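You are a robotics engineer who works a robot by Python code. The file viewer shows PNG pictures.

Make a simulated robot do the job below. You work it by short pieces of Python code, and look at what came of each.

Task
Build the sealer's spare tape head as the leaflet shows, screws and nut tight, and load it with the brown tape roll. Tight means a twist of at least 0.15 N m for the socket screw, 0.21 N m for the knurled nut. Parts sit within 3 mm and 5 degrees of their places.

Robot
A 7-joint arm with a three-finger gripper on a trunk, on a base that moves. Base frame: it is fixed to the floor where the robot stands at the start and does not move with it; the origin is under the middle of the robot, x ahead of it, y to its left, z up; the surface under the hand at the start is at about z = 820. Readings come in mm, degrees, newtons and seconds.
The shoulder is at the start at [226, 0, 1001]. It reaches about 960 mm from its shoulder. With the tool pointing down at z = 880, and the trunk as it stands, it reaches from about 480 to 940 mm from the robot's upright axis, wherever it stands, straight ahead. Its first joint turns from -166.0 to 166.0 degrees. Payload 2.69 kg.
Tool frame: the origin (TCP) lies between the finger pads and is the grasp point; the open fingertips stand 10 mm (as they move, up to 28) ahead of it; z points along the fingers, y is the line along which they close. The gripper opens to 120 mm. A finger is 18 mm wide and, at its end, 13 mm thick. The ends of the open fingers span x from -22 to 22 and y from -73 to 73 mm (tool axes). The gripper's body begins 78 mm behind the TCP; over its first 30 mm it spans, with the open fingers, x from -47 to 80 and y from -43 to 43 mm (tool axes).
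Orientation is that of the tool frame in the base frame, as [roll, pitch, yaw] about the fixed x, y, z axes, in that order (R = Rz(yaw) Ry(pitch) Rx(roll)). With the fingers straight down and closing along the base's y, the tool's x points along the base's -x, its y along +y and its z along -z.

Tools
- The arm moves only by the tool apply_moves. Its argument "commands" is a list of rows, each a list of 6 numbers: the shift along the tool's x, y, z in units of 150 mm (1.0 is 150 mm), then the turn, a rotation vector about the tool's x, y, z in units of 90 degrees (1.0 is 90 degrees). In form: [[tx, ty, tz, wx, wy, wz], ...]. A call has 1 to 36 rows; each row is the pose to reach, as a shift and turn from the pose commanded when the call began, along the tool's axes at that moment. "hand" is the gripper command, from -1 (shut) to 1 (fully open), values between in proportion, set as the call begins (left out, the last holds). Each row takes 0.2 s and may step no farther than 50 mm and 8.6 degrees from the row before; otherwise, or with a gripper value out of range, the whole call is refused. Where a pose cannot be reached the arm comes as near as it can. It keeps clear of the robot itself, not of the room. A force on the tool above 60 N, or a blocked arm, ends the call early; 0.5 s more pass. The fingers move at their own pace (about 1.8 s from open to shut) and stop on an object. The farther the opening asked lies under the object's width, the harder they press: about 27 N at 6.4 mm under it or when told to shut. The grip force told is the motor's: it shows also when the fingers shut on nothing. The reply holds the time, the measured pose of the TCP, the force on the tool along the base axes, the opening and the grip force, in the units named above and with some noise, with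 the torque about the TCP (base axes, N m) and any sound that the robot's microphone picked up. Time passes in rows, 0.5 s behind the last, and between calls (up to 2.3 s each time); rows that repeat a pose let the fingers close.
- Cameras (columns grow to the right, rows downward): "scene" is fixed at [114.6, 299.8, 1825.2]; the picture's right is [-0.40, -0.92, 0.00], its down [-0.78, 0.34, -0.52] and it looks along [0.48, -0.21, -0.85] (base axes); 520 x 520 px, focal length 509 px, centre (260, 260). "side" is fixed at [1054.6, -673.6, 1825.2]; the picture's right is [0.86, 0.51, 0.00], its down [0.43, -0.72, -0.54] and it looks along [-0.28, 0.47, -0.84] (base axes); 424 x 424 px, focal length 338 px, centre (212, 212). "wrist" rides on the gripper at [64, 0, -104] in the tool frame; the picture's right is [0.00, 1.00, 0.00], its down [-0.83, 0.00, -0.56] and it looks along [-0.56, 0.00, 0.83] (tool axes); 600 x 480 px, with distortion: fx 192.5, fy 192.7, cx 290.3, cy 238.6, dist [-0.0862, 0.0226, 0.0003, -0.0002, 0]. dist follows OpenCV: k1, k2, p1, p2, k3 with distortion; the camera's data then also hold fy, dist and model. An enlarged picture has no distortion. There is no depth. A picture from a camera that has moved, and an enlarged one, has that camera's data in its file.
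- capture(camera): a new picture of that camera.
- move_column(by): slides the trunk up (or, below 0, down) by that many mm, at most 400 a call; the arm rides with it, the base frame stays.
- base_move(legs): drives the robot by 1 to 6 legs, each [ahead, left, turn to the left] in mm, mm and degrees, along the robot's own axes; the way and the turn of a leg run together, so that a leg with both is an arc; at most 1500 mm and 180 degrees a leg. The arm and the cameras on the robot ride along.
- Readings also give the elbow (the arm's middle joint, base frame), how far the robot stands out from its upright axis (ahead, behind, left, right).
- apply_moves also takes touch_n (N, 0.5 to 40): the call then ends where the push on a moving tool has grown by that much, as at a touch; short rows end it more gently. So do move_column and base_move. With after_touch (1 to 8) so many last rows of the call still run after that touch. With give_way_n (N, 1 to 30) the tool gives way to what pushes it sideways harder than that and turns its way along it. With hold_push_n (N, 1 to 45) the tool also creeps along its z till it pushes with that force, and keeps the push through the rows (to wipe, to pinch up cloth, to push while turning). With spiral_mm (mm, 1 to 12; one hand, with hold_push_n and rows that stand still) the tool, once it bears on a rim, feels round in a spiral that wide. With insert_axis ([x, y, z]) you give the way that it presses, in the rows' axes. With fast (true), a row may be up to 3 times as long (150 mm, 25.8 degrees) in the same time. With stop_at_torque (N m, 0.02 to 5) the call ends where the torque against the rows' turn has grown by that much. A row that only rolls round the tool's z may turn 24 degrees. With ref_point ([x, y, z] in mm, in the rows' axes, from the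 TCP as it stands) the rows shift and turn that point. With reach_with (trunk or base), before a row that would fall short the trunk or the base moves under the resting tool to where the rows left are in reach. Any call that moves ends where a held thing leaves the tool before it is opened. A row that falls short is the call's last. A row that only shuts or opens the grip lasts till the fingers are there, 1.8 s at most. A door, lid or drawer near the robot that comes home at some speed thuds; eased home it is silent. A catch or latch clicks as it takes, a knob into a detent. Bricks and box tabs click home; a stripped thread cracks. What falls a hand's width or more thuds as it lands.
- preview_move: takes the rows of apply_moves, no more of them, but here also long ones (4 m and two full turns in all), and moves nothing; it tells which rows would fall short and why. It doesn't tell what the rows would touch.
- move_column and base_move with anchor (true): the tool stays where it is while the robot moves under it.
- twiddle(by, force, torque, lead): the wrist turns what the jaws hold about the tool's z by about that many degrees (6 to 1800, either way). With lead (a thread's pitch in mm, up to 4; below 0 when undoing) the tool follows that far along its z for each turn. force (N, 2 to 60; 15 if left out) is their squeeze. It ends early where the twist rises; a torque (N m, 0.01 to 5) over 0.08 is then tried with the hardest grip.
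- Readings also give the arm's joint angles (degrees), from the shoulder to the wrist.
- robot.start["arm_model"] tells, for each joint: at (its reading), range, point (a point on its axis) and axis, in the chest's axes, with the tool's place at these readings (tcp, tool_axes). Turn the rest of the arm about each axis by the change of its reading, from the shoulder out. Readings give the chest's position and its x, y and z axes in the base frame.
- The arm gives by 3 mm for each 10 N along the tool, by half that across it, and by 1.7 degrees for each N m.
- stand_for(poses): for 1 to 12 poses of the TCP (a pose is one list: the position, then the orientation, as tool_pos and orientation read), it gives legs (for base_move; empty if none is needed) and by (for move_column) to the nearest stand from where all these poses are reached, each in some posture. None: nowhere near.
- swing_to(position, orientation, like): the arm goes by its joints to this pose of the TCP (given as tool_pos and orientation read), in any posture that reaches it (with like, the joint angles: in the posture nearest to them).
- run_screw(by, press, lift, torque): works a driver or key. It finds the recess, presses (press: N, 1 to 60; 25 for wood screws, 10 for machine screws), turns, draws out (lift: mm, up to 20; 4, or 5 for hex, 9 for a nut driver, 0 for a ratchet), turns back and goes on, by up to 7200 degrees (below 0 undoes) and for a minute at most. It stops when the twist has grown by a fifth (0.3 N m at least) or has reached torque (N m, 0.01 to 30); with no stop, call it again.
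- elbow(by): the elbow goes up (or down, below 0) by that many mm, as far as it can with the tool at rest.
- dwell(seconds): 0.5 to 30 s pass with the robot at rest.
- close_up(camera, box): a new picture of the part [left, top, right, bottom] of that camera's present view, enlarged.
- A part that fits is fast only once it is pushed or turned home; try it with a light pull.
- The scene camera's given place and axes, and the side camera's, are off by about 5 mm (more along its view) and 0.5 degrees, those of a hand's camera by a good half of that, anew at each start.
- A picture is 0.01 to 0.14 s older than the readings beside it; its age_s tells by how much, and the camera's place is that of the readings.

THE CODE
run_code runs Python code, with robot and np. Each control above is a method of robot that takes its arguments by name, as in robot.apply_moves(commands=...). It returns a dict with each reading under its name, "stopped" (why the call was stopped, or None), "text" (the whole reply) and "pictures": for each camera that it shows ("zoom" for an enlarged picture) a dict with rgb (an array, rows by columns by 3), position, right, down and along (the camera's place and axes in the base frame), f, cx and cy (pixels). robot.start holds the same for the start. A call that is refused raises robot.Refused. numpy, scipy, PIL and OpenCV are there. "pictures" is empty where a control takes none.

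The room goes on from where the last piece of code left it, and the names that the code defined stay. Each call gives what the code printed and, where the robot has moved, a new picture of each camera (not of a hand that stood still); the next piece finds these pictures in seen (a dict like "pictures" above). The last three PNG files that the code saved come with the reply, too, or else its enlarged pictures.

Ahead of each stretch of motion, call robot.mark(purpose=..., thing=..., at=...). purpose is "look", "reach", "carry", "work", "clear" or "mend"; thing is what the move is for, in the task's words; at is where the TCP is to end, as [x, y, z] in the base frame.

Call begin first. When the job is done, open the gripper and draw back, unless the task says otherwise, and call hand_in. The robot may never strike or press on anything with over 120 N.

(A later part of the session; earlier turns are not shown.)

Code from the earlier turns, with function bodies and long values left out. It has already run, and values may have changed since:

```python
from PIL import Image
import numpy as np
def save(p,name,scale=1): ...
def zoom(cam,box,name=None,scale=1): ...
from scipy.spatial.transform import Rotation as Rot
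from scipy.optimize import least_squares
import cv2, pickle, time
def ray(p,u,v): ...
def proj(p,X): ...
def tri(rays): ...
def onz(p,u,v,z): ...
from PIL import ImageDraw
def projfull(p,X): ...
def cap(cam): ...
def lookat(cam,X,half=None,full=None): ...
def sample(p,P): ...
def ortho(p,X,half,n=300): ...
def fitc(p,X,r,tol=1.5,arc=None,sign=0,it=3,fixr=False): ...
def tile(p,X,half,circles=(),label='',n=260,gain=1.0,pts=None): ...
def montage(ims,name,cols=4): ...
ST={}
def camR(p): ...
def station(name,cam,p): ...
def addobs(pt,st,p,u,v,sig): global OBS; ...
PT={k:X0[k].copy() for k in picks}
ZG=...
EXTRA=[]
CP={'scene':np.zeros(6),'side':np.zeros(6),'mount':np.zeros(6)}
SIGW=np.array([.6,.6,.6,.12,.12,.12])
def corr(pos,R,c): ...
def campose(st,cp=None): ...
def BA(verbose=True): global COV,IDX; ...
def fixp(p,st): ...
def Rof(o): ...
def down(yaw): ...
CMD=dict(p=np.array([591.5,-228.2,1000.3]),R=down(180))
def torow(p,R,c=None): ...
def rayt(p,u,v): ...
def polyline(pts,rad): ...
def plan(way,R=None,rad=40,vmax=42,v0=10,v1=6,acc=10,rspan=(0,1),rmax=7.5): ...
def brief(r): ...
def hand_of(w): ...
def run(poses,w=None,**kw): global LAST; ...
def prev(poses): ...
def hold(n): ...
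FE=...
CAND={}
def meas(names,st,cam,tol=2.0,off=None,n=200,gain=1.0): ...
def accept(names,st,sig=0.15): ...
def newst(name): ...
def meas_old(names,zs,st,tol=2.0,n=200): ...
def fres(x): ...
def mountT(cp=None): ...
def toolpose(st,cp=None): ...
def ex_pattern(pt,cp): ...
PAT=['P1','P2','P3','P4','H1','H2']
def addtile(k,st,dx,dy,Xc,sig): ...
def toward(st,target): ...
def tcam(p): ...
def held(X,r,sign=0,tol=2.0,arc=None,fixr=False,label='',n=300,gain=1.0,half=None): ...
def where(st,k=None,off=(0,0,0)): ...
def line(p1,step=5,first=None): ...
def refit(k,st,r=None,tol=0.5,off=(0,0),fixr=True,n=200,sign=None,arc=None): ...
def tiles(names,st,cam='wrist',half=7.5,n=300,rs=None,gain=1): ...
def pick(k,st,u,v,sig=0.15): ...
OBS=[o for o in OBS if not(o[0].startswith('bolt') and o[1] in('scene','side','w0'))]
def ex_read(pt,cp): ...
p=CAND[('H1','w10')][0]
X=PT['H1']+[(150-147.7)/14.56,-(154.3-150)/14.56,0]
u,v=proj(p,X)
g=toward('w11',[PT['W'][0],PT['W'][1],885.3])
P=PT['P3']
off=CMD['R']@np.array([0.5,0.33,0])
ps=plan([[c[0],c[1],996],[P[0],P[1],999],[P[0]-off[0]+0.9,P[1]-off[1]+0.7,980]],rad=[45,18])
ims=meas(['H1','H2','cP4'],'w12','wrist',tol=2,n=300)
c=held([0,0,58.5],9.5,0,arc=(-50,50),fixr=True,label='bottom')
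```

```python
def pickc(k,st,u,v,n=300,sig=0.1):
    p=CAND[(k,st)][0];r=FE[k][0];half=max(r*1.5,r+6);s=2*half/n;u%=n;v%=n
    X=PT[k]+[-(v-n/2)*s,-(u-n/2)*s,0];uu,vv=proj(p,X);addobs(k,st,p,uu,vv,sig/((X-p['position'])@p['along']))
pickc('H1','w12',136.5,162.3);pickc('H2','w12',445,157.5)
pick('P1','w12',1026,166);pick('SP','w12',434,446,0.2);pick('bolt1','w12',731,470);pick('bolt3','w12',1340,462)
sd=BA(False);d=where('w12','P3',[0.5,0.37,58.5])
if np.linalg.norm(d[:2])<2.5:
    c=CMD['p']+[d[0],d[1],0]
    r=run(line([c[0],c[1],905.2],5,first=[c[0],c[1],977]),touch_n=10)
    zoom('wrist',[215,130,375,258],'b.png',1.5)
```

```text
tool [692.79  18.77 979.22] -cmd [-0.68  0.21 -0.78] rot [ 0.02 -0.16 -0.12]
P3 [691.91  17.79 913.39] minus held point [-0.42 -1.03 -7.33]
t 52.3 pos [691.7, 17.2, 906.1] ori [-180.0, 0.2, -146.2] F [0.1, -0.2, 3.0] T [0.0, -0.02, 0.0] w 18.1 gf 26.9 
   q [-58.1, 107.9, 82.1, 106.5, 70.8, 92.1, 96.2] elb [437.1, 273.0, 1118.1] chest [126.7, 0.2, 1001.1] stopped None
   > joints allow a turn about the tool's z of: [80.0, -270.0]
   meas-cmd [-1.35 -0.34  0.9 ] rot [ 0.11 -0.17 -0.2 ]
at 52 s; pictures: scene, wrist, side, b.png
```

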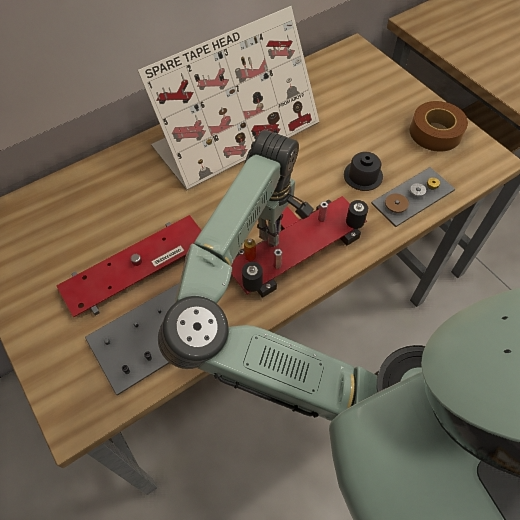

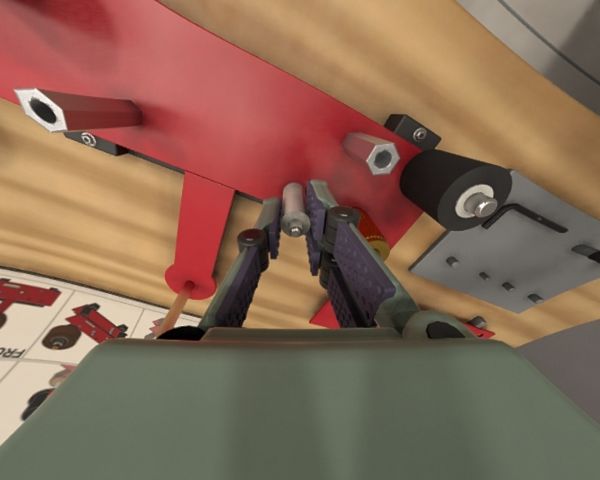

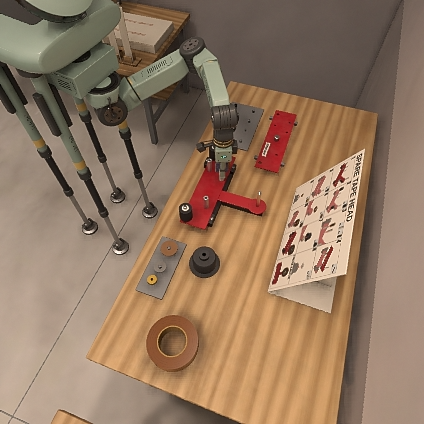

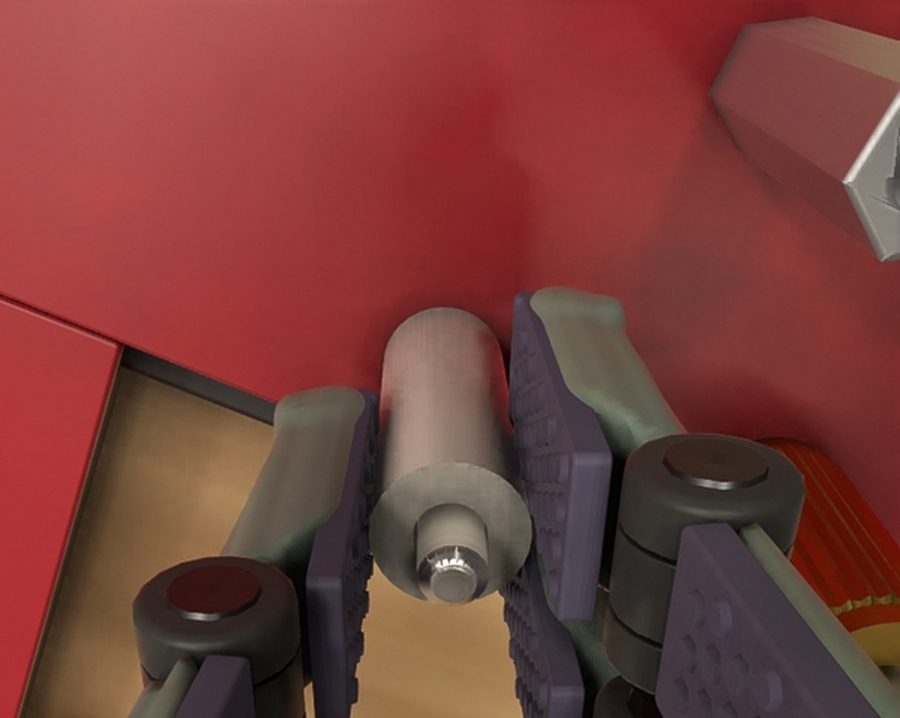

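```python
p=tcam(zoom('wrist',[215,130,375,258]))
for (u,v),fx in [((377,391),9.2),((517,295),22.2)]:
    o,d=ray(p,u/1.5,v/1.5);print('tip',o+d*(fx-o[0])/d[0])
def ang(a,b): d=PT[a]-PT[b];return np.degrees(np.arctan2(-d[0],d[1]))
print('cover',ang('cP1','cP4'),'frame',ang('P1','P4'))
for k in ['cP1','cP4','cH1','cH2','P1','P4','H1','H2','SP','S1','S2']:print(k,PT[k])
c=CMD['p'].copy();P=np.array([779.3,314.3,856])
robot.mark(purpose='clear',thing='white roller',at=[c[0],c[1],960])
r=run(hold(1),w=38)
ps=plan([[c[0],c[1],966],[P[0],P[1],962],[P[0]+1.2,P[1]+0.2,902]],down(200.7),rad=[22,48],rspan=(0.2,0.85))
prev(ps)
robot.mark(purpose='reach',thing='cover plate',at=[P[0],P[1],867])
r=run(ps)
newst('w13')
PT['knob']=P.copy()
montage(meas(['cP1','cP2','cH1','cP3','cH2','cP4','S1','S2'],'w13','wrist',tol=2.5,n=300)+tiles(['knob'],'w13',half=15,rs={'knob':9}),'b.png',5)
```

```text
tip [ 9.2  -8.84 26.33]
tip [22.2   8.59 25.03]
cover 10.56515066036368 frame 10.566126260390075
cP1 [722.16 455.93 837.14]
cP4 [775.36 170.68 837.1 ]
cH1 [739.95 387.99 837.13]
cH2 [813.55 238.9  837.1 ]
P1 [615.42 100.14 913.38]
P4 [ 668.62 -185.05  913.4 ]
H1 [633.25  32.2  905.13]
H2 [ 706.79 -116.86  905.1 ]
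SP [857.05 -22.66 933.52]
S1 [542.97 407.15 849.18]
S2 [552.12 357.94 849.17]
t 53.1 pos [693.2, 18.2, 904.8] ori [-180.0, 0.2, -146.2] F [0.5, 0.3, -0.1] T [0.04, -0.01, 0.01] w 37.9 gf 0.1 
   q [-58.2, 107.8, 82.2, 106.6, 70.9, 92.0, 96.1] elb [437.1, 273.0, 1118.1] chest [126.9, 0.2, 1001.0] stopped None
   > mean force: [-0.07, 0.12, 0.89]
   > joints allow a turn about the tool's z of: [80.0, -270.0]
   meas-cmd [ 0.15  0.66 -0.4 ] rot [ 0.11 -0.17 -0.2 ]
14 rows; every row is in reach
t 56.3 pos [780.7, 315.5, 901.4] ori [-180.0, 0.1, -159.2] F [0.2, 0.6, 0.3] T [0.0, 0.02, 0.0] w 37.9 gf 0.0 
   q [-61.6, 101.0, 85.0, 62.8, 82.4, 99.4, 156.9] elb [425.2, 292.7, 1073.1] chest [126.9, 0.2, 1001.0] stopped None
   > joints allow a turn about the tool's z of: [10.0, -340.0]
   meas-cmd [ 0.2  1.  -0.6] rot [ 0.04 -0.09  0.1 ]
w13 cam in tool [  64.38   -2.11 -104.11] [ 0.23  0.26 -0.29]
at 56 s; pictures: scene, wrist, side, b.png
```

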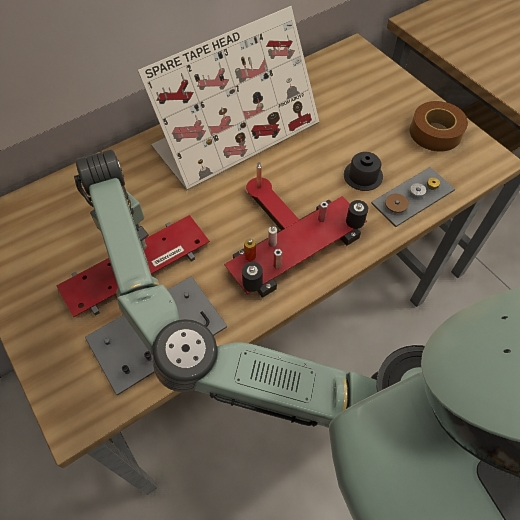

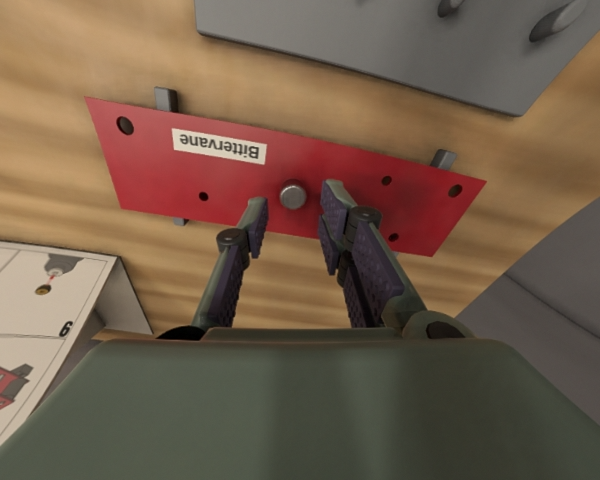

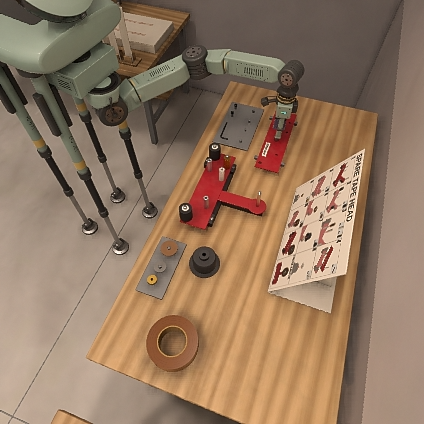

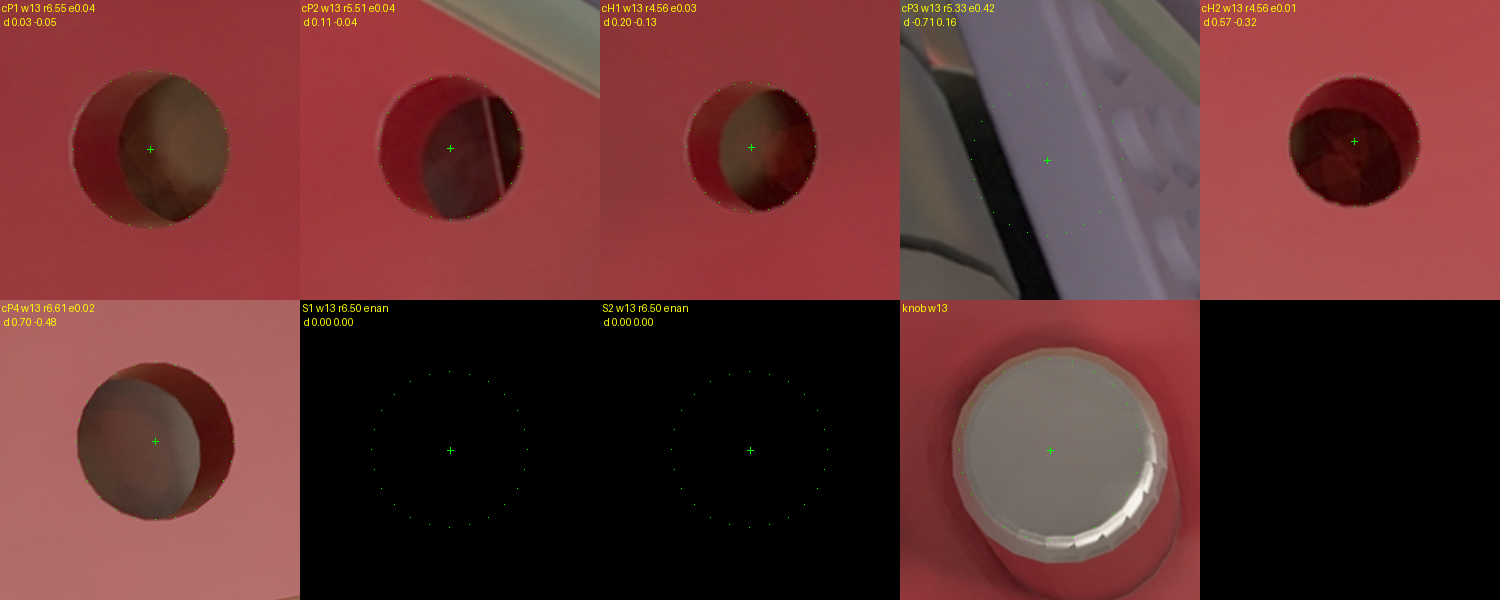

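```python
accept(['cP1','cP2','cH1','cH2','cP4'],'w13',0.1)
pick('knob','w13',1055,447,0.15)
for st,(u,v) in {'w5':(689,95),'scene':(889,94.5),'side':(1089,99)}.items():
    p=CAND[('knob',st)][0];X=np.array([778.3,313.0,856.])+[-(v-100)*.15,-(u%200-100)*.15,0];uu,vv=proj(p,X);addobs('knob',st,p,uu,vv,(0.2 if st=='w5' else 0.35)/((X-p['position'])@p['along']))
sd=BA(False);d=where('w13','knob');print(PT['cP1'],PT['cP4'])
p=fixp(lookat('wrist',PT['knob'],20,fixp(cap('wrist'),'w13')),'w13')
X=PT['knob'].copy();X[2]=PT['cP1'][2]
C,rr,e,Q=fitc(p,X,11,tol=1.0,arc=(140,260),fixr=True);print(C,e)
X2=PT['knob']-[0,0,1.5];C2,r2,e2,Q=fitc(p,X2,11,tol=0.7,arc=(-60,100),fixr=True);print(C2,e2)
montage([tile(p,X,16,[(C,11)],n=400),tile(p,X2,16,[(C2,11)],n=400)],'a.png',2)
```

```text
tool [780.04 314.89 901.26] -cmd [-0.46  0.39 -0.74] rot [0.02 0.   0.12]
knob [779.54 314.22 855.31] minus held point [ -0.5   -0.66 -45.94]
[722.3  455.85 837.17] [775.45 170.59 837.12]
[779.58 313.88 837.17] 0.08038297920724435
[779.26 313.76 853.81] 0.03712260818374258
at 56 s; pictures: a.png
```

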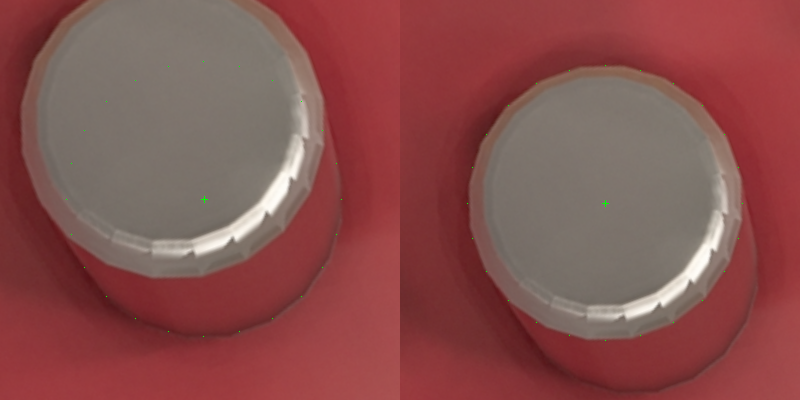

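```python
g=toward('w13',[779.65,313.5,866.5]);print(g-CMD['p'])
r=run(plan([[g[0],g[1],g[2]+18],g],rad=12))
r=run(hold(1),w=5)
newst('w14')
T14,R14=toolpose('w14')
COVH=['cP1','cP2','cH1','cH2','cP4']
HC={k:R14.T@(PT[k]-T14) for k in COVH}
def coverpose(show=None):
    full=tcam(cap('wrist'));obs=[];ims=[]
    for k in COVH:
        r_=FE[k][0];p=tcam(lookat('wrist',HC[k],r_+6,full));C,rr,e,Q=fitc(p,HC[k],r_,tol=2.0,sign=1)
        ims.append(tile(p,HC[k],r_+6,[(C,rr)],f'{k} r{rr:.2f} e{e:.2f}',n=200))
        if e<0.08 and abs(rr-r_)<0.3:obs.append((k,C))
    mp=mountT()[0];O=np.array([779.5,313.9,PT['cP1'][2]])
    def res(x):
        R=R14.T@Rot.from_rotvec(np.radians(x[3:])).as_matrix();o=[]
        for k,C in obs:
            X=x[:3]+R@(PT[k]-O);X=mp+(X-mp)*(C[2]-mp[2])/(X[2]-mp[2]);o+=list((X-C)[:2]/0.05)
        return np.r_[o,x[3:]/2]
    s=least_squares(res,[0,0,29,0,0,0]);R=R14.T@Rot.from_rotvec(np.radians(s.x[3:])).as_matrix()
    print([k for k,_ in obs],'knob base in tool',s.x[:3],'turn',s.x[3:],'sd',np.sqrt(np.diag(np.linalg.inv(s.jac.T@s.jac))),'res',np.abs(s.fun).max())
    for k in COVH:HC[k]=s.x[:3]+R@(PT[k]-O)
    if show:montage(ims,show,5)
    return s.x[:3],R
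kb,Rc=coverpose('a.png')
```

```text
[ -0.39  -1.39 -34.76]
t 57.5 pos [779.9, 313.7, 866.8] ori [-180.0, 0.1, -159.2] F [-0.5, 1.1, 1.2] T [-0.06, -0.01, 0.02] w 37.9 gf 0.0 
   q [-62.5, 98.4, 86.5, 65.2, 83.8, 96.7, 155.8] elb [422.9, 301.9, 1056.5] chest [126.9, 0.2, 1001.0] stopped None
   > joints allow a turn about the tool's z of: [10.0, -330.0]
   meas-cmd [-0.21  0.59 -0.44] rot [ 0.04 -0.09  0.1 ]
t 58.5 pos [779.9, 313.6, 866.8] ori [-180.0, 0.1, -159.2] F [-0.1, -0.6, 0.4] T [0.01, -0.01, -0.04] w 21.3 gf 27.1 
   q [-62.5, 98.4, 86.5, 65.3, 83.8, 96.7, 155.9] elb [422.9, 301.9, 1056.5] chest [126.9, 0.2, 1001.0] stopped None
   > mean force: [0.47, 0.17, 0.18]
   > joints allow a turn about the tool's z of: [10.0, -330.0]
   meas-cmd [-0.21  0.49 -0.44] rot [ 0.04 -0.09  0.1 ]
w14 cam in tool [  63.35   -0.26 -102.91] [ 0.17  0.14 -0.11]
['cP1', 'cP2', 'cH1', 'cH2', 'cP4'] knob base in tool [ 0.57  0.03 29.25] turn [ 0.02  0.07 -0.08] sd [0.03 0.05 0.03 0.03 0.05 0.01] res 0.708320125752806
at 59 s; pictures: scene, wrist, side, a.png
```

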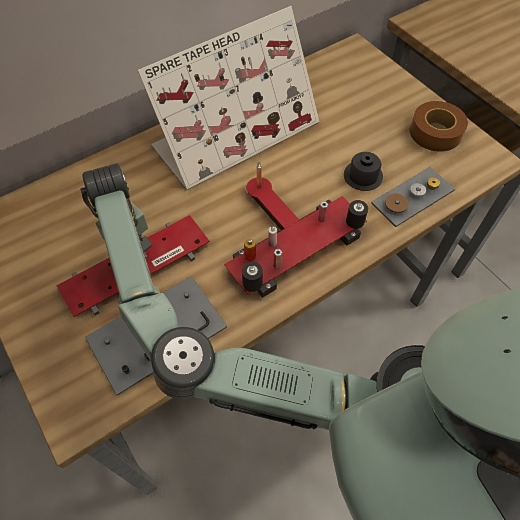

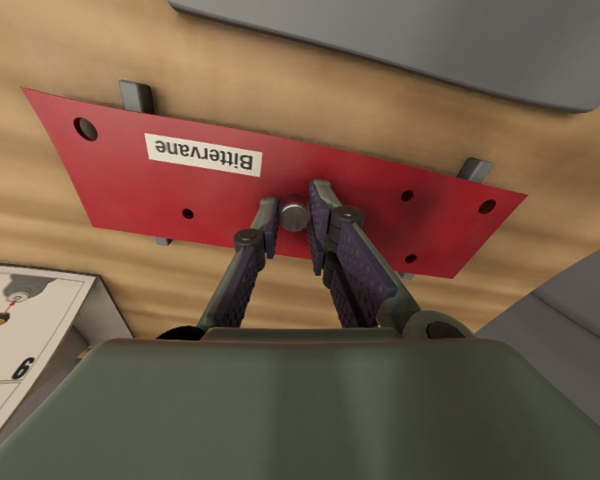

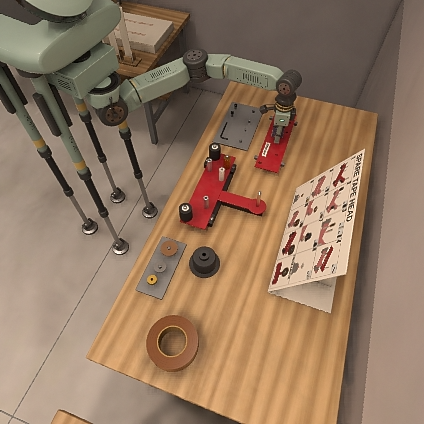

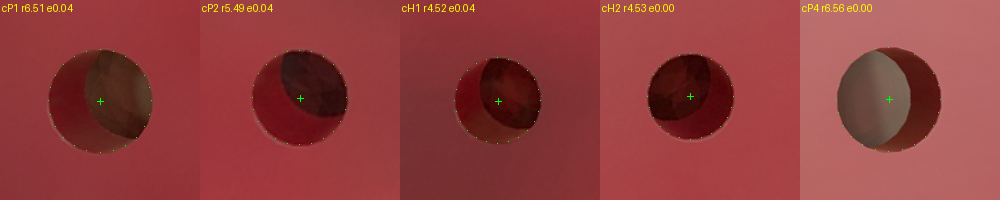

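```python
ST.pop('w14');CP.pop('w14')
c=CMD['p'].copy();dxy=np.mean([PT[k]-PT['c'+k] for k in PAT],0);print(dxy)
t=c+dxy
ps=plan([[c[0],c[1],975],[t[0],t[1],975],[t[0],t[1],953]],rad=[38,20],vmax=36,acc=7,v0=6,v1=5)
prev(ps)
robot.mark(purpose='carry',thing='cover plate',at=[t[0],t[1],937.5])
r=run(ps)
newst('w15')
kb,Rc=coverpose('a.png')
ims=meas(['hub','fw','sw','nut'],'w15','wrist',tol=2,n=300)
montage(ims+tiles(['SP','bolt1','bolt','bolt3'],'w15'),'b.png',4)
```

```text
[-106.81 -355.74   73.5 ]
18 rows; every row is in reach
t 62.5 pos [673.2, -43.6, 952.4] ori [-180.0, 0.1, -159.2] F [-0.9, 0.4, -3.6] T [-0.02, 0.01, 0.05] w 21.3 gf 27.0 
   q [-52.3, 111.9, 77.4, 106.5, 65.5, 95.1, 101.4] elb [455.5, 240.5, 1142.8] chest [126.4, 0.6, 999.9] stopped None
   > joints allow a turn about the tool's z of: [70.0, -280.0]
   meas-cmd [-0.09 -0.98 -0.6 ] rot [ 0.04 -0.09  0.1 ]
w15 cam in tool [  63.78   -2.23 -103.41] [ 0.09  0.14 -0.23]
['cP1', 'cP2', 'cH1', 'cH2', 'cP4'] knob base in tool [ 0.54  0.04 29.26] turn [ 0.    0.14 -0.08] sd [0.03 0.05 0.03 0.02 0.05 0.01] res 1.0448875827102455
at 63 s; pictures: scene, wrist, side, a.png, b.png
```

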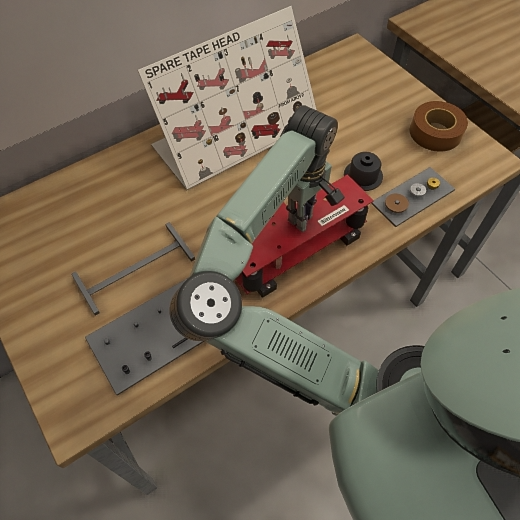

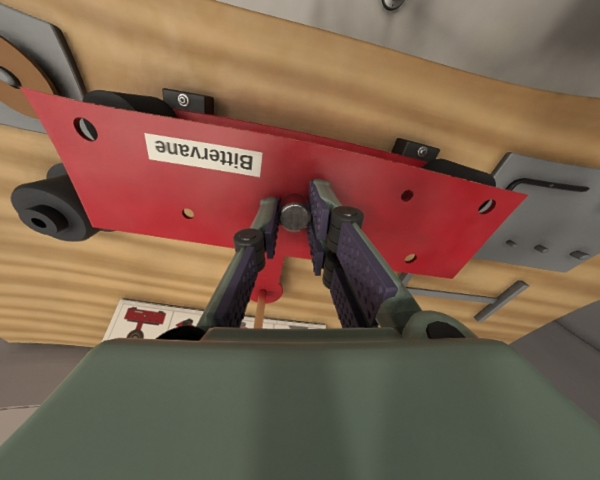

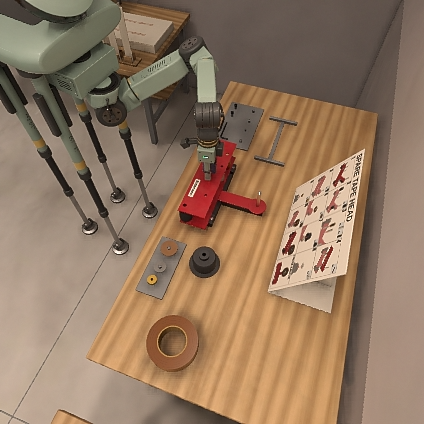

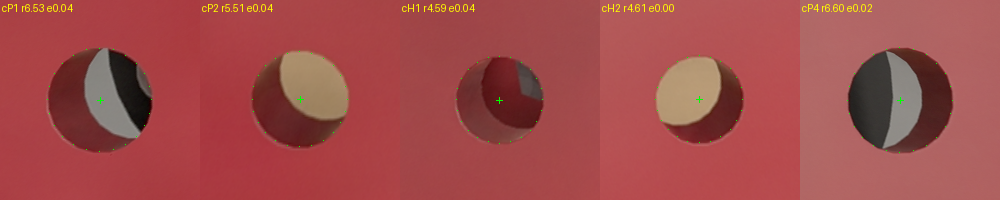

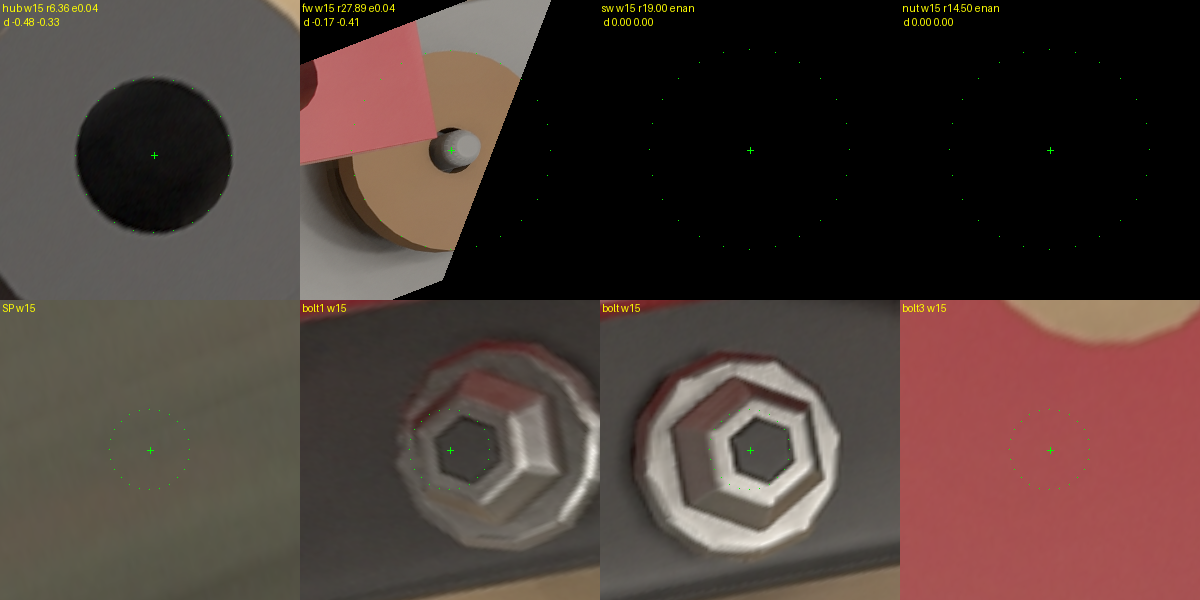

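```python
accept(['hub'],'w15',0.15);accept(['fw'],'w15',0.3);pick('bolt1','w15',467,449);pick('bolt','w15',763,449)
T,Rt=toolpose('w15');HN=[]
for k in COVH:
    h='h'+k[1:];PT[h]=T+Rt@HC[k];FE[h]=FE[k];HN.append(h)
ims=meas(HN,'w15','wrist',tol=1.5)+meas(HN,'scene','scene',tol=1.5)+meas(HN,'side','side',tol=1.5)
montage(ims,'a.png',5)
```

```text
at 63 s; pictures: a.png
```

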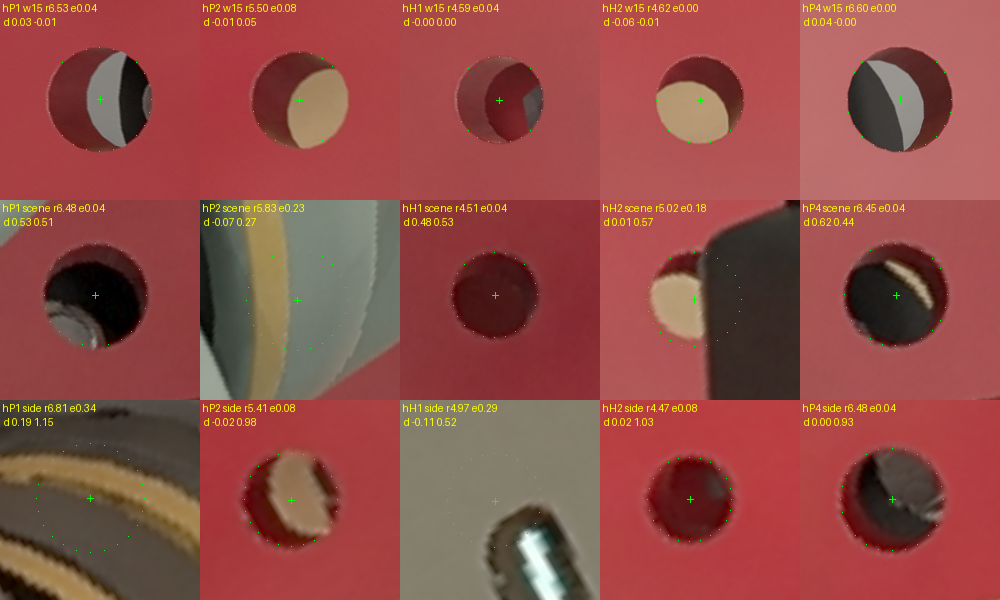

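```python
accept(HN,'w15',0.08);accept(['hP1','hH1','hP4'],'scene',0.12);accept(['hP2','hH2','hP4'],'side',0.25)
HC15={k:HC[k].copy() for k in COVH}
def ex_held(pt,cp):
    T,Rt=toolpose('w15',cp);return np.concatenate([(Rt.T@(pt['h'+k[1:]]-T)-HC15[k])[2:]/0.15 for k in COVH])
EXTRA.append(ex_held)
t0=time.time();sd=BA();print(time.time()-t0);where('w15')
for h in HN:print(h,PT[h],'pin-hole',PT[h[1:]]-PT[h])
print('angle',ang('P1','P4')-ang('hP1','hP4'))
```

```text
cost 56.2 n 194
scene [ 0.84  4.73  7.85  0.22 -0.16  0.38] sd [0.94 1.22 0.83 0.06 0.05 0.04]
side [ 2.74 -0.39  3.85  0.13 -0.03  0.18] sd [1.45 1.25 1.39 0.06 0.07 0.06]
mount [-2.01  1.49  3.08 -0.14 -0.   -0.01] sd [0.52 0.5  0.41 0.06 0.04 0.05]
w12 [-0.91 -0.2   0.56 -0.   -0.02 -0.01] sd [0.3  0.26 0.22 0.06 0.06 0.05]
w13 [ 0.47 -0.38  0.11 -0.05 -0.08  0.07] sd [0.31 0.3  0.24 0.07 0.06 0.04]
w15 [ 0.47  0.53 -0.11  0.03  0.02  0.01] sd [0.26 0.25 0.22 0.06 0.05 0.04]
15.417438745498657
tool [673.85 -43.86 952.33] -cmd [ 0.56 -1.23 -0.67] rot [ 0.03 -0.06  0.12]
hP1 [616.18  97.89 923.09] pin-hole [-0.72  2.21 -9.73]
hP2 [681.6   74.55 922.98] pin-hole [-0.64  2.15 -9.62]
hH1 [633.95  29.99 923.08] pin-hole [ -0.69   2.16 -18.  ]
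hH2 [ 707.5  -119.1   923.02] pin-hole [ -0.74   2.12 -17.96]
hP4 [ 669.46 -187.29  923.1 ] pin-hole [-0.88  2.13 -9.73]
angle -0.03364430484460357
at 63 s; pictures: none, as the robot has not moved
```

```python
c=CMD['p']+[-0.7,2.1,0]
r=run(line([c[0],c[1],c[2]-16.5],2.5,first=[c[0],c[1],c[2]-1.5]),touch_n=10)
zoom('wrist',[40,70,280,262],'a.png',1.6);zoom('wrist',[330,140,530,300],'b.png',1.6);zoom('side',[170,135,280,245],'c.png',2)
```

```text
t 64.2 pos [672.7, -40.5, 938.3] ori [-180.0, 0.2, -159.1] F [1.2, 0.1, 3.2] T [0.13, 0.07, 0.09] w 21.3 gf 27.1 
   q [-52.9, 110.8, 78.4, 107.9, 66.7, 93.9, 101.1] elb [456.0, 243.2, 1135.0] chest [126.1, 0.6, 1000.1] stopped None
   > joints allow a turn about the tool's z of: [70.0, -280.0]
   meas-cmd [0.11 0.02 1.8 ] rot [ 0.07 -0.19  0.2 ]
at 64 s; pictures: scene, wrist, side, a.png, b.png, c.png
```

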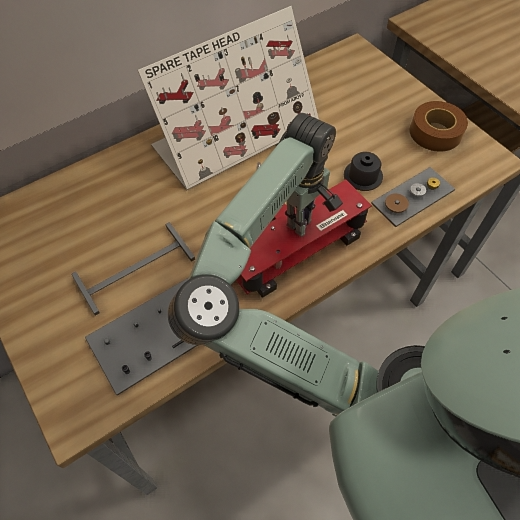

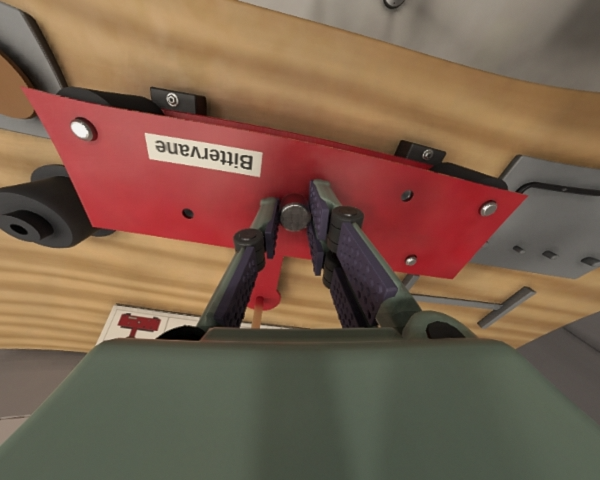

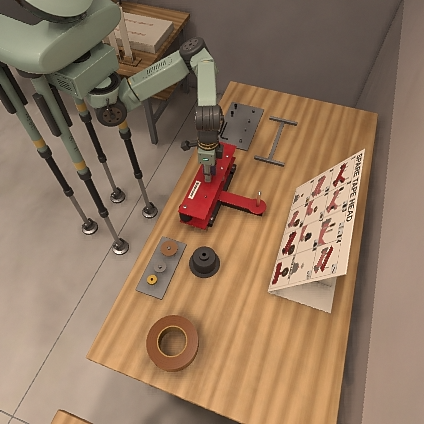

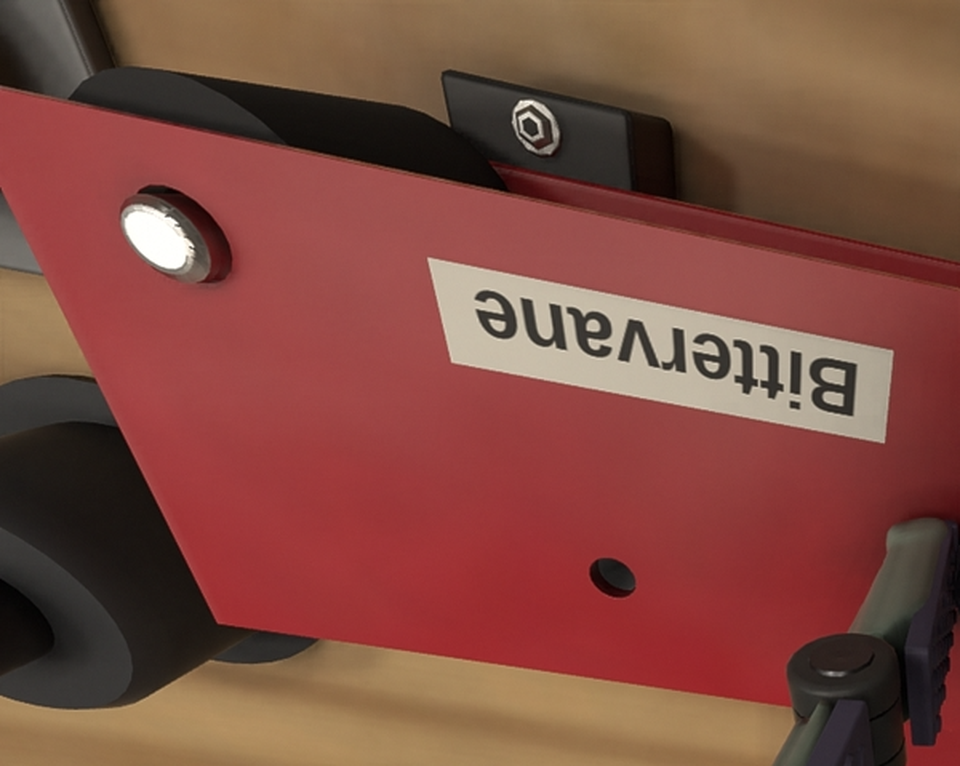

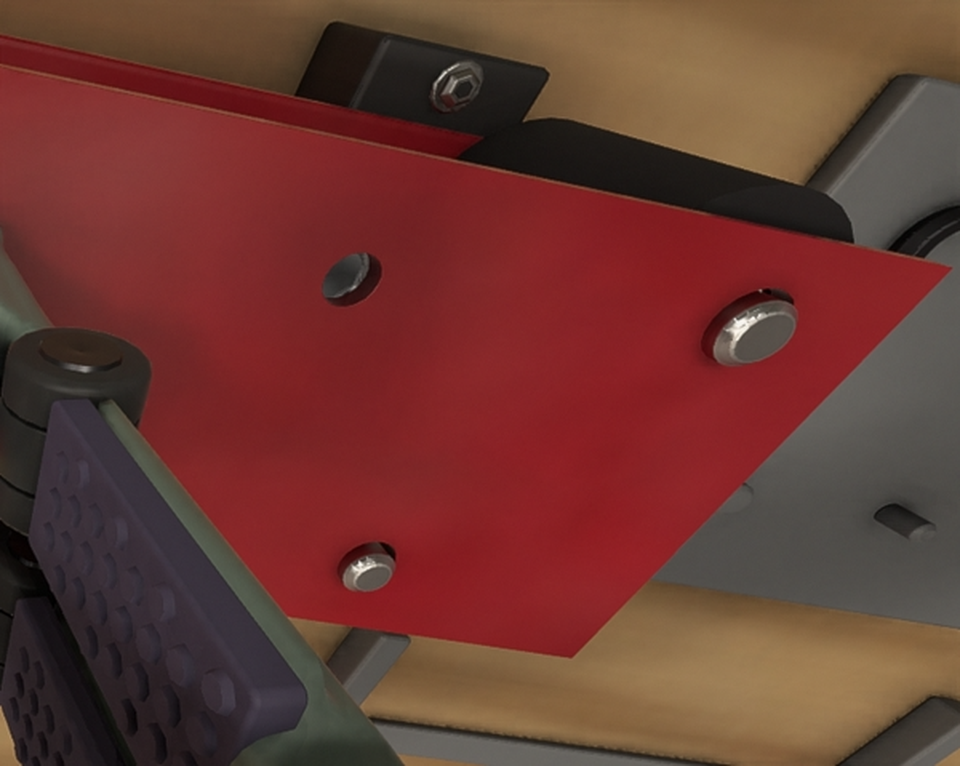

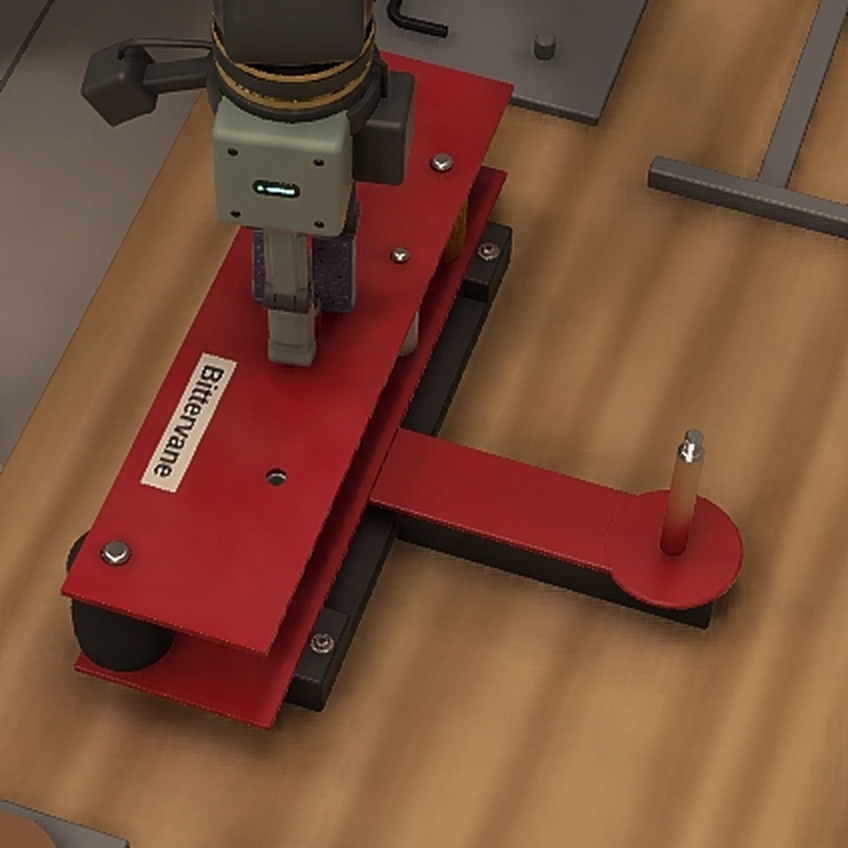

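```python
def vtile(p,X,z0,z1,hw,marks=(),s=14,gain=1.6):
    # picture on the upright plane through X that faces the camera
    d=np.asarray(X,float)-p['position'];d[2]=0;d/=np.linalg.norm(d);e=np.array([d[1],-d[0],0])
    zs=np.arange(z1,z0,-1/s);ws=np.arange(-hw,hw,1/s)
    P=np.zeros((len(zs),len(ws),3));P[...]=np.array([X[0],X[1],0])+ws[None,:,None]*e;P[...,2]=zs[:,None]
    o=sample(p,P);im=Image.fromarray(np.clip(255*(o/255*gain)**0.7,0,255).astype(np.uint8));dr=ImageDraw.Draw(im)
    for z in range(int(np.ceil(z0)),int(z1)+1):
        v=(z1-z)*s;dr.line([0,v,8 if z%5 else 18,v],fill=(255,255,0));dr.line([im.width-(8 if z%5 else 18),v,im.width,v],fill=(255,255,0))
        if z%5==0:dr.text((20,v-5),str(z),fill=(255,255,0))
    for z,r_ in marks:
        a=np.radians(np.arange(0,360,8));Q=np.stack([X[0]+r_*np.cos(a),X[1]+r_*np.sin(a),np.full_like(a,z)],1)
        D=Q-p['position'];t=((np.asarray(X)-p['position'])@d)/(D@d);Q=p['position']+D*t[:,None]
        for q in Q:dr.point(((q-X)@e*s+hw*s,(z1-q[2])*s),fill=(0,255,0))
    return im
ims=[]
for k,st in [('S1','w1'),('S2','w2'),('S1','w6'),('S2','w6')]:
    p=fixp(CAND[(k,st)][0],st);ims.append(vtile(p,PT[k],815,860,12,[(PT[k][2],6.5),(PT[k][2]-10,6.5),(826,5.3)]))
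montage(ims,'a.png',4);print(PT['S1'],PT['S2'])
```

```text
[543.09 407.17 849.11] [552.23 357.96 849.1 ]
at 64 s; pictures: a.png
```

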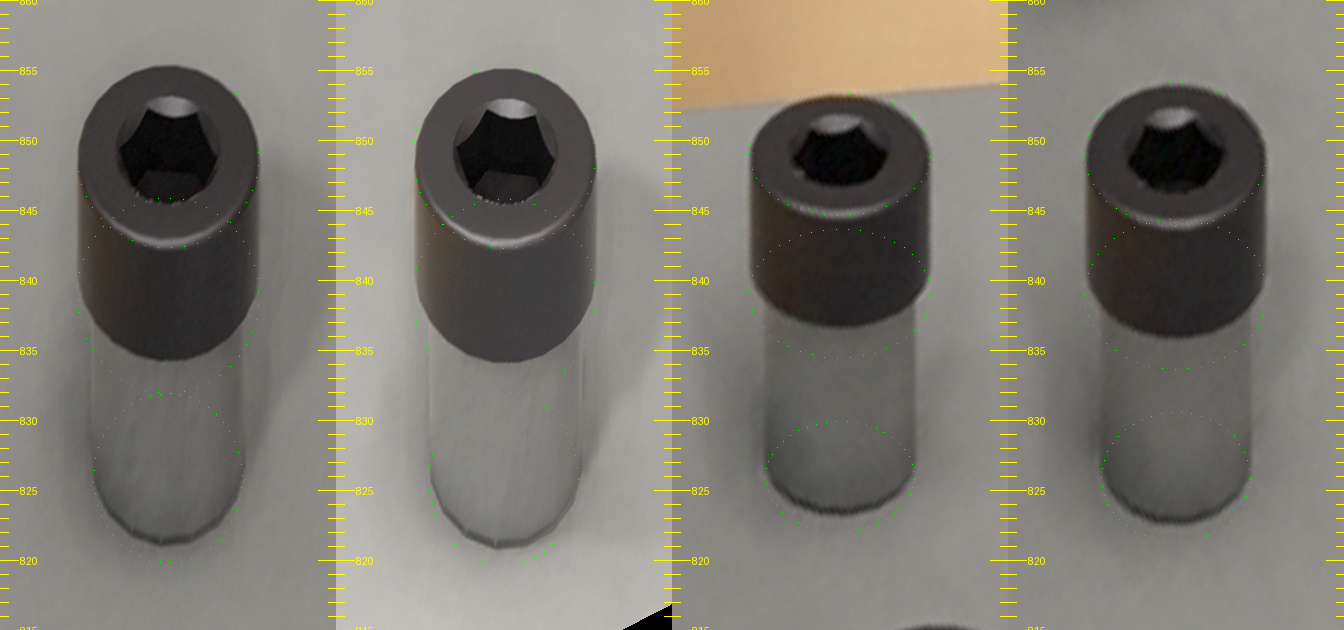

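```python
EXTRA.pop()
OBS=[o for o in OBS if not(o[0] in HN and o[1]=='w15')]
OBS=[o for o in OBS if o[0] not in HN]
c=CMD['p'].copy();P=PT['S2']
robot.mark(purpose='clear',thing='cover plate',at=[c[0],c[1],970])
r=run(hold(1),w=31)
ps=plan([[c[0],c[1],975],[P[0]+5,P[1]-20,970],[P[0]+1,P[1]+0.3,895]],down(238),rad=[22,60],rspan=(0.1,0.85))
prev(ps)
robot.mark(purpose='reach',thing='socket screw',at=[P[0],P[1],869.2])
r=run(ps)
newst('w16')
ims=meas(['S1','S2'],'w16','wrist',tol=2,n=300,gain=1.5)
for k in ['H1','H2']:
    PT['k'+k]=np.array([PT[k][0],PT[k][1],908.2]);FE['k'+k]=(4.5,1)
ims+=meas(['kH1','kH2'],'scene','scene',tol=1.2,n=300)+meas(['kH1','kH2'],'side','side',tol=1.2,n=300)
montage(ims,'a.png',3)
```

```text
t 65.2 pos [672.7, -40.5, 938.4] ori [-180.0, 0.1, -159.2] F [-0.8, -0.8, 1.0] T [-0.02, 0.06, -0.01] w 30.9 gf 0.0 
   q [-52.9, 110.8, 78.4, 107.9, 66.6, 94.0, 101.1] elb [456.0, 243.2, 1135.0] chest [126.2, 0.6, 1000.0] stopped None
   > mean force: [-0.2, 0.14, -0.4]
   > joints allow a turn about the tool's z of: [70.0, -280.0]
   meas-cmd [0.11 0.02 1.9 ] rot [ 0.04 -0.09  0.1 ]
16 rows; every row is in reach
t 68.8 pos [552.6, 357.5, 894.6] ori [-180.0, 0.1, -121.9] F [-0.1, -0.6, -0.1] T [0.01, 0.01, 0.0] w 30.9 gf 0.2 
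   q [-101.0, 102.9, 80.9, 103.5, 75.4, 95.7, 117.5] elb [192.2, 348.9, 1085.3] chest [126.2, 0.6, 999.9] stopped None
   > joints allow a turn about the tool's z of: [50.0, -100.0]
   meas-cmd [-0.63 -0.76 -0.4 ] rot [ 0.08 -0.05  0.1 ]
w16 cam in tool [  64.23   -0.98 -103.91] [ 0.21  0.08 -0.21]
at 69 s; pictures: scene, wrist, side, a.png
```

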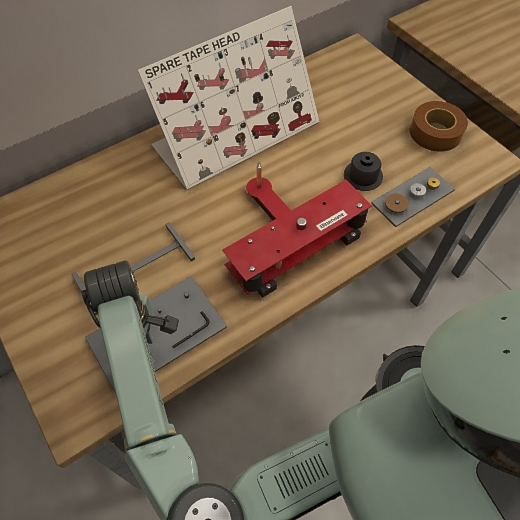

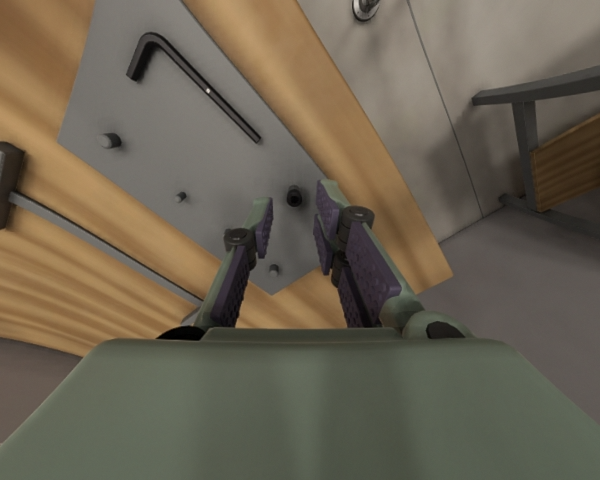

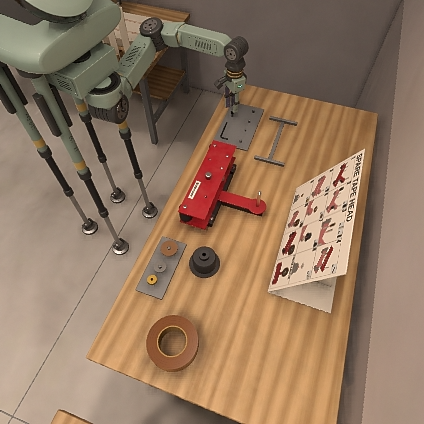

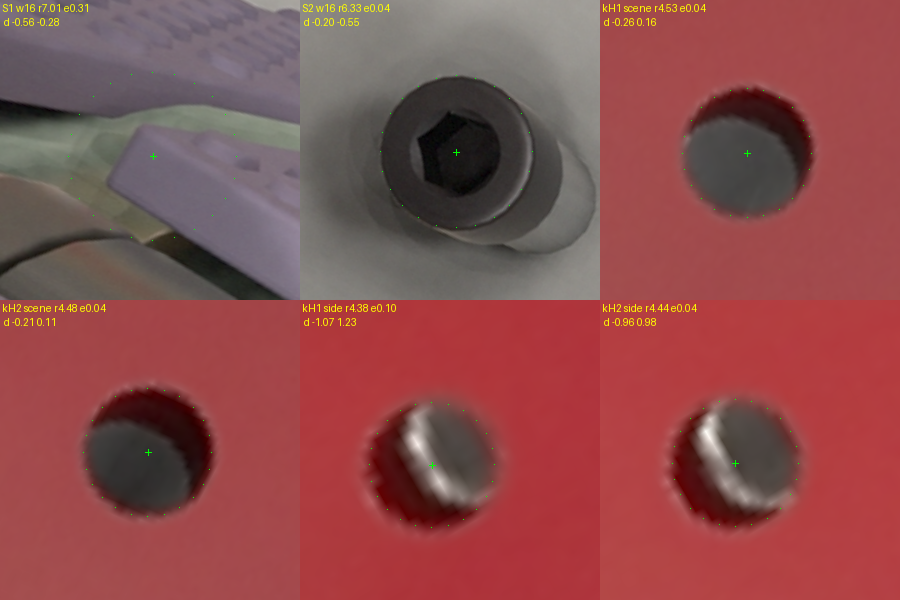

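```python
accept(['kH1','kH2'],'scene',0.12);accept(['kH1','kH2'],'side',0.25);ZG.append(['kH1','kH2'])
accept(['S2'],'w16',0.15)
def locate(st):
    ob=[o for o in OBS if o[1]==st];rd=ST[st]['read']
    def res(x):
        cp=dict(CP);cp[st]=x;pos,R=campose(st,cp);r=[]
        for o in ob:
            q=R.T@(PT[o[0]]-pos);r+=list((q[:2]/q[2]-o[2:4])/np.hypot(o[4],0.1/q[2]))
        T,Rt=toolpose(st,cp)
        return np.r_[r,x/SIGW,(T-np.array(rd['tool_pos']))/1.2,Rot.from_matrix(Rt@Rof(rd['orientation']).T).as_rotvec(degrees=True)/0.12]
    s=least_squares(res,np.zeros(6));CP[st]=s.x;print(st,'corr',s.x,'res',s.fun[:2*len(ob)])
locate('w16');d=where('w16','S2')
off=CMD['R']@np.array([0,0.6,0])
g=toward('w16',[PT['S2'][0]-off[0],PT['S2'][1]-off[1],869.0]);print(g-CMD['p'])
r=run(plan([[g[0],g[1],g[2]+14],g],rad=10))
r=run(hold(1),w=0)
a=held([0,0.5,20],6.4,0,label='head',tol=1.2,gain=2)
zoom('wrist',[245,170,345,250],'a.png',2);montage([a[2]],'b.png',1)
```

```text
w16 corr [ 0.01  0.28  0.09 -0.08  0.04 -0.  ] res [0.03 0.14]
tool [552.39 357.57 894.71] -cmd [-0.84 -0.69 -0.29] rot [ 0.03 -0.05  0.08]
S2 [552.23 357.96 849.1 ] minus held point [ -0.16   0.39 -45.61]
[  0.35   0.07 -25.71]
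t 69.7 pos [553.4, 359.3, 870.3] ori [-180.0, 0.1, -121.9] F [-1.7, 0.0, 0.3] T [0.04, -0.01, 0.0] w 30.9 gf 0.1 
   q [-100.9, 101.0, 83.1, 104.5, 77.7, 93.8, 117.2] elb [190.6, 355.2, 1070.3] chest [126.2, 0.6, 999.9] stopped None
   > joints allow a turn about the tool's z of: [50.0, -130.0]
   meas-cmd [-0.18  0.97  1.01] rot [ 0.08 -0.05  0.1 ]
t 70.7 pos [553.3, 359.3, 870.4] ori [-180.0, 0.1, -121.9] F [0.1, 0.3, 0.4] T [-0.01, 0.02, 0.02] w 11.8 gf 26.7 
   q [-100.9, 101.0, 83.1, 104.5, 77.7, 93.8, 117.2] elb [190.6, 355.2, 1070.3] chest [126.2, 0.6, 999.9] stopped None
   > mean force: [0.01, -0.27, -0.01]
   > joints allow a turn about the tool's z of: [50.0, -130.0]
   meas-cmd [-0.28  0.97  1.11] rot [ 0.08 -0.05  0.1 ]
head centre on plane [ 1.08  0.26 20.  ] r 6.327 e 0.041 -> with r 6.4 : [ 0.39  0.3  21.4 ]
at 71 s; pictures: scene, wrist, side, a.png, b.png
```

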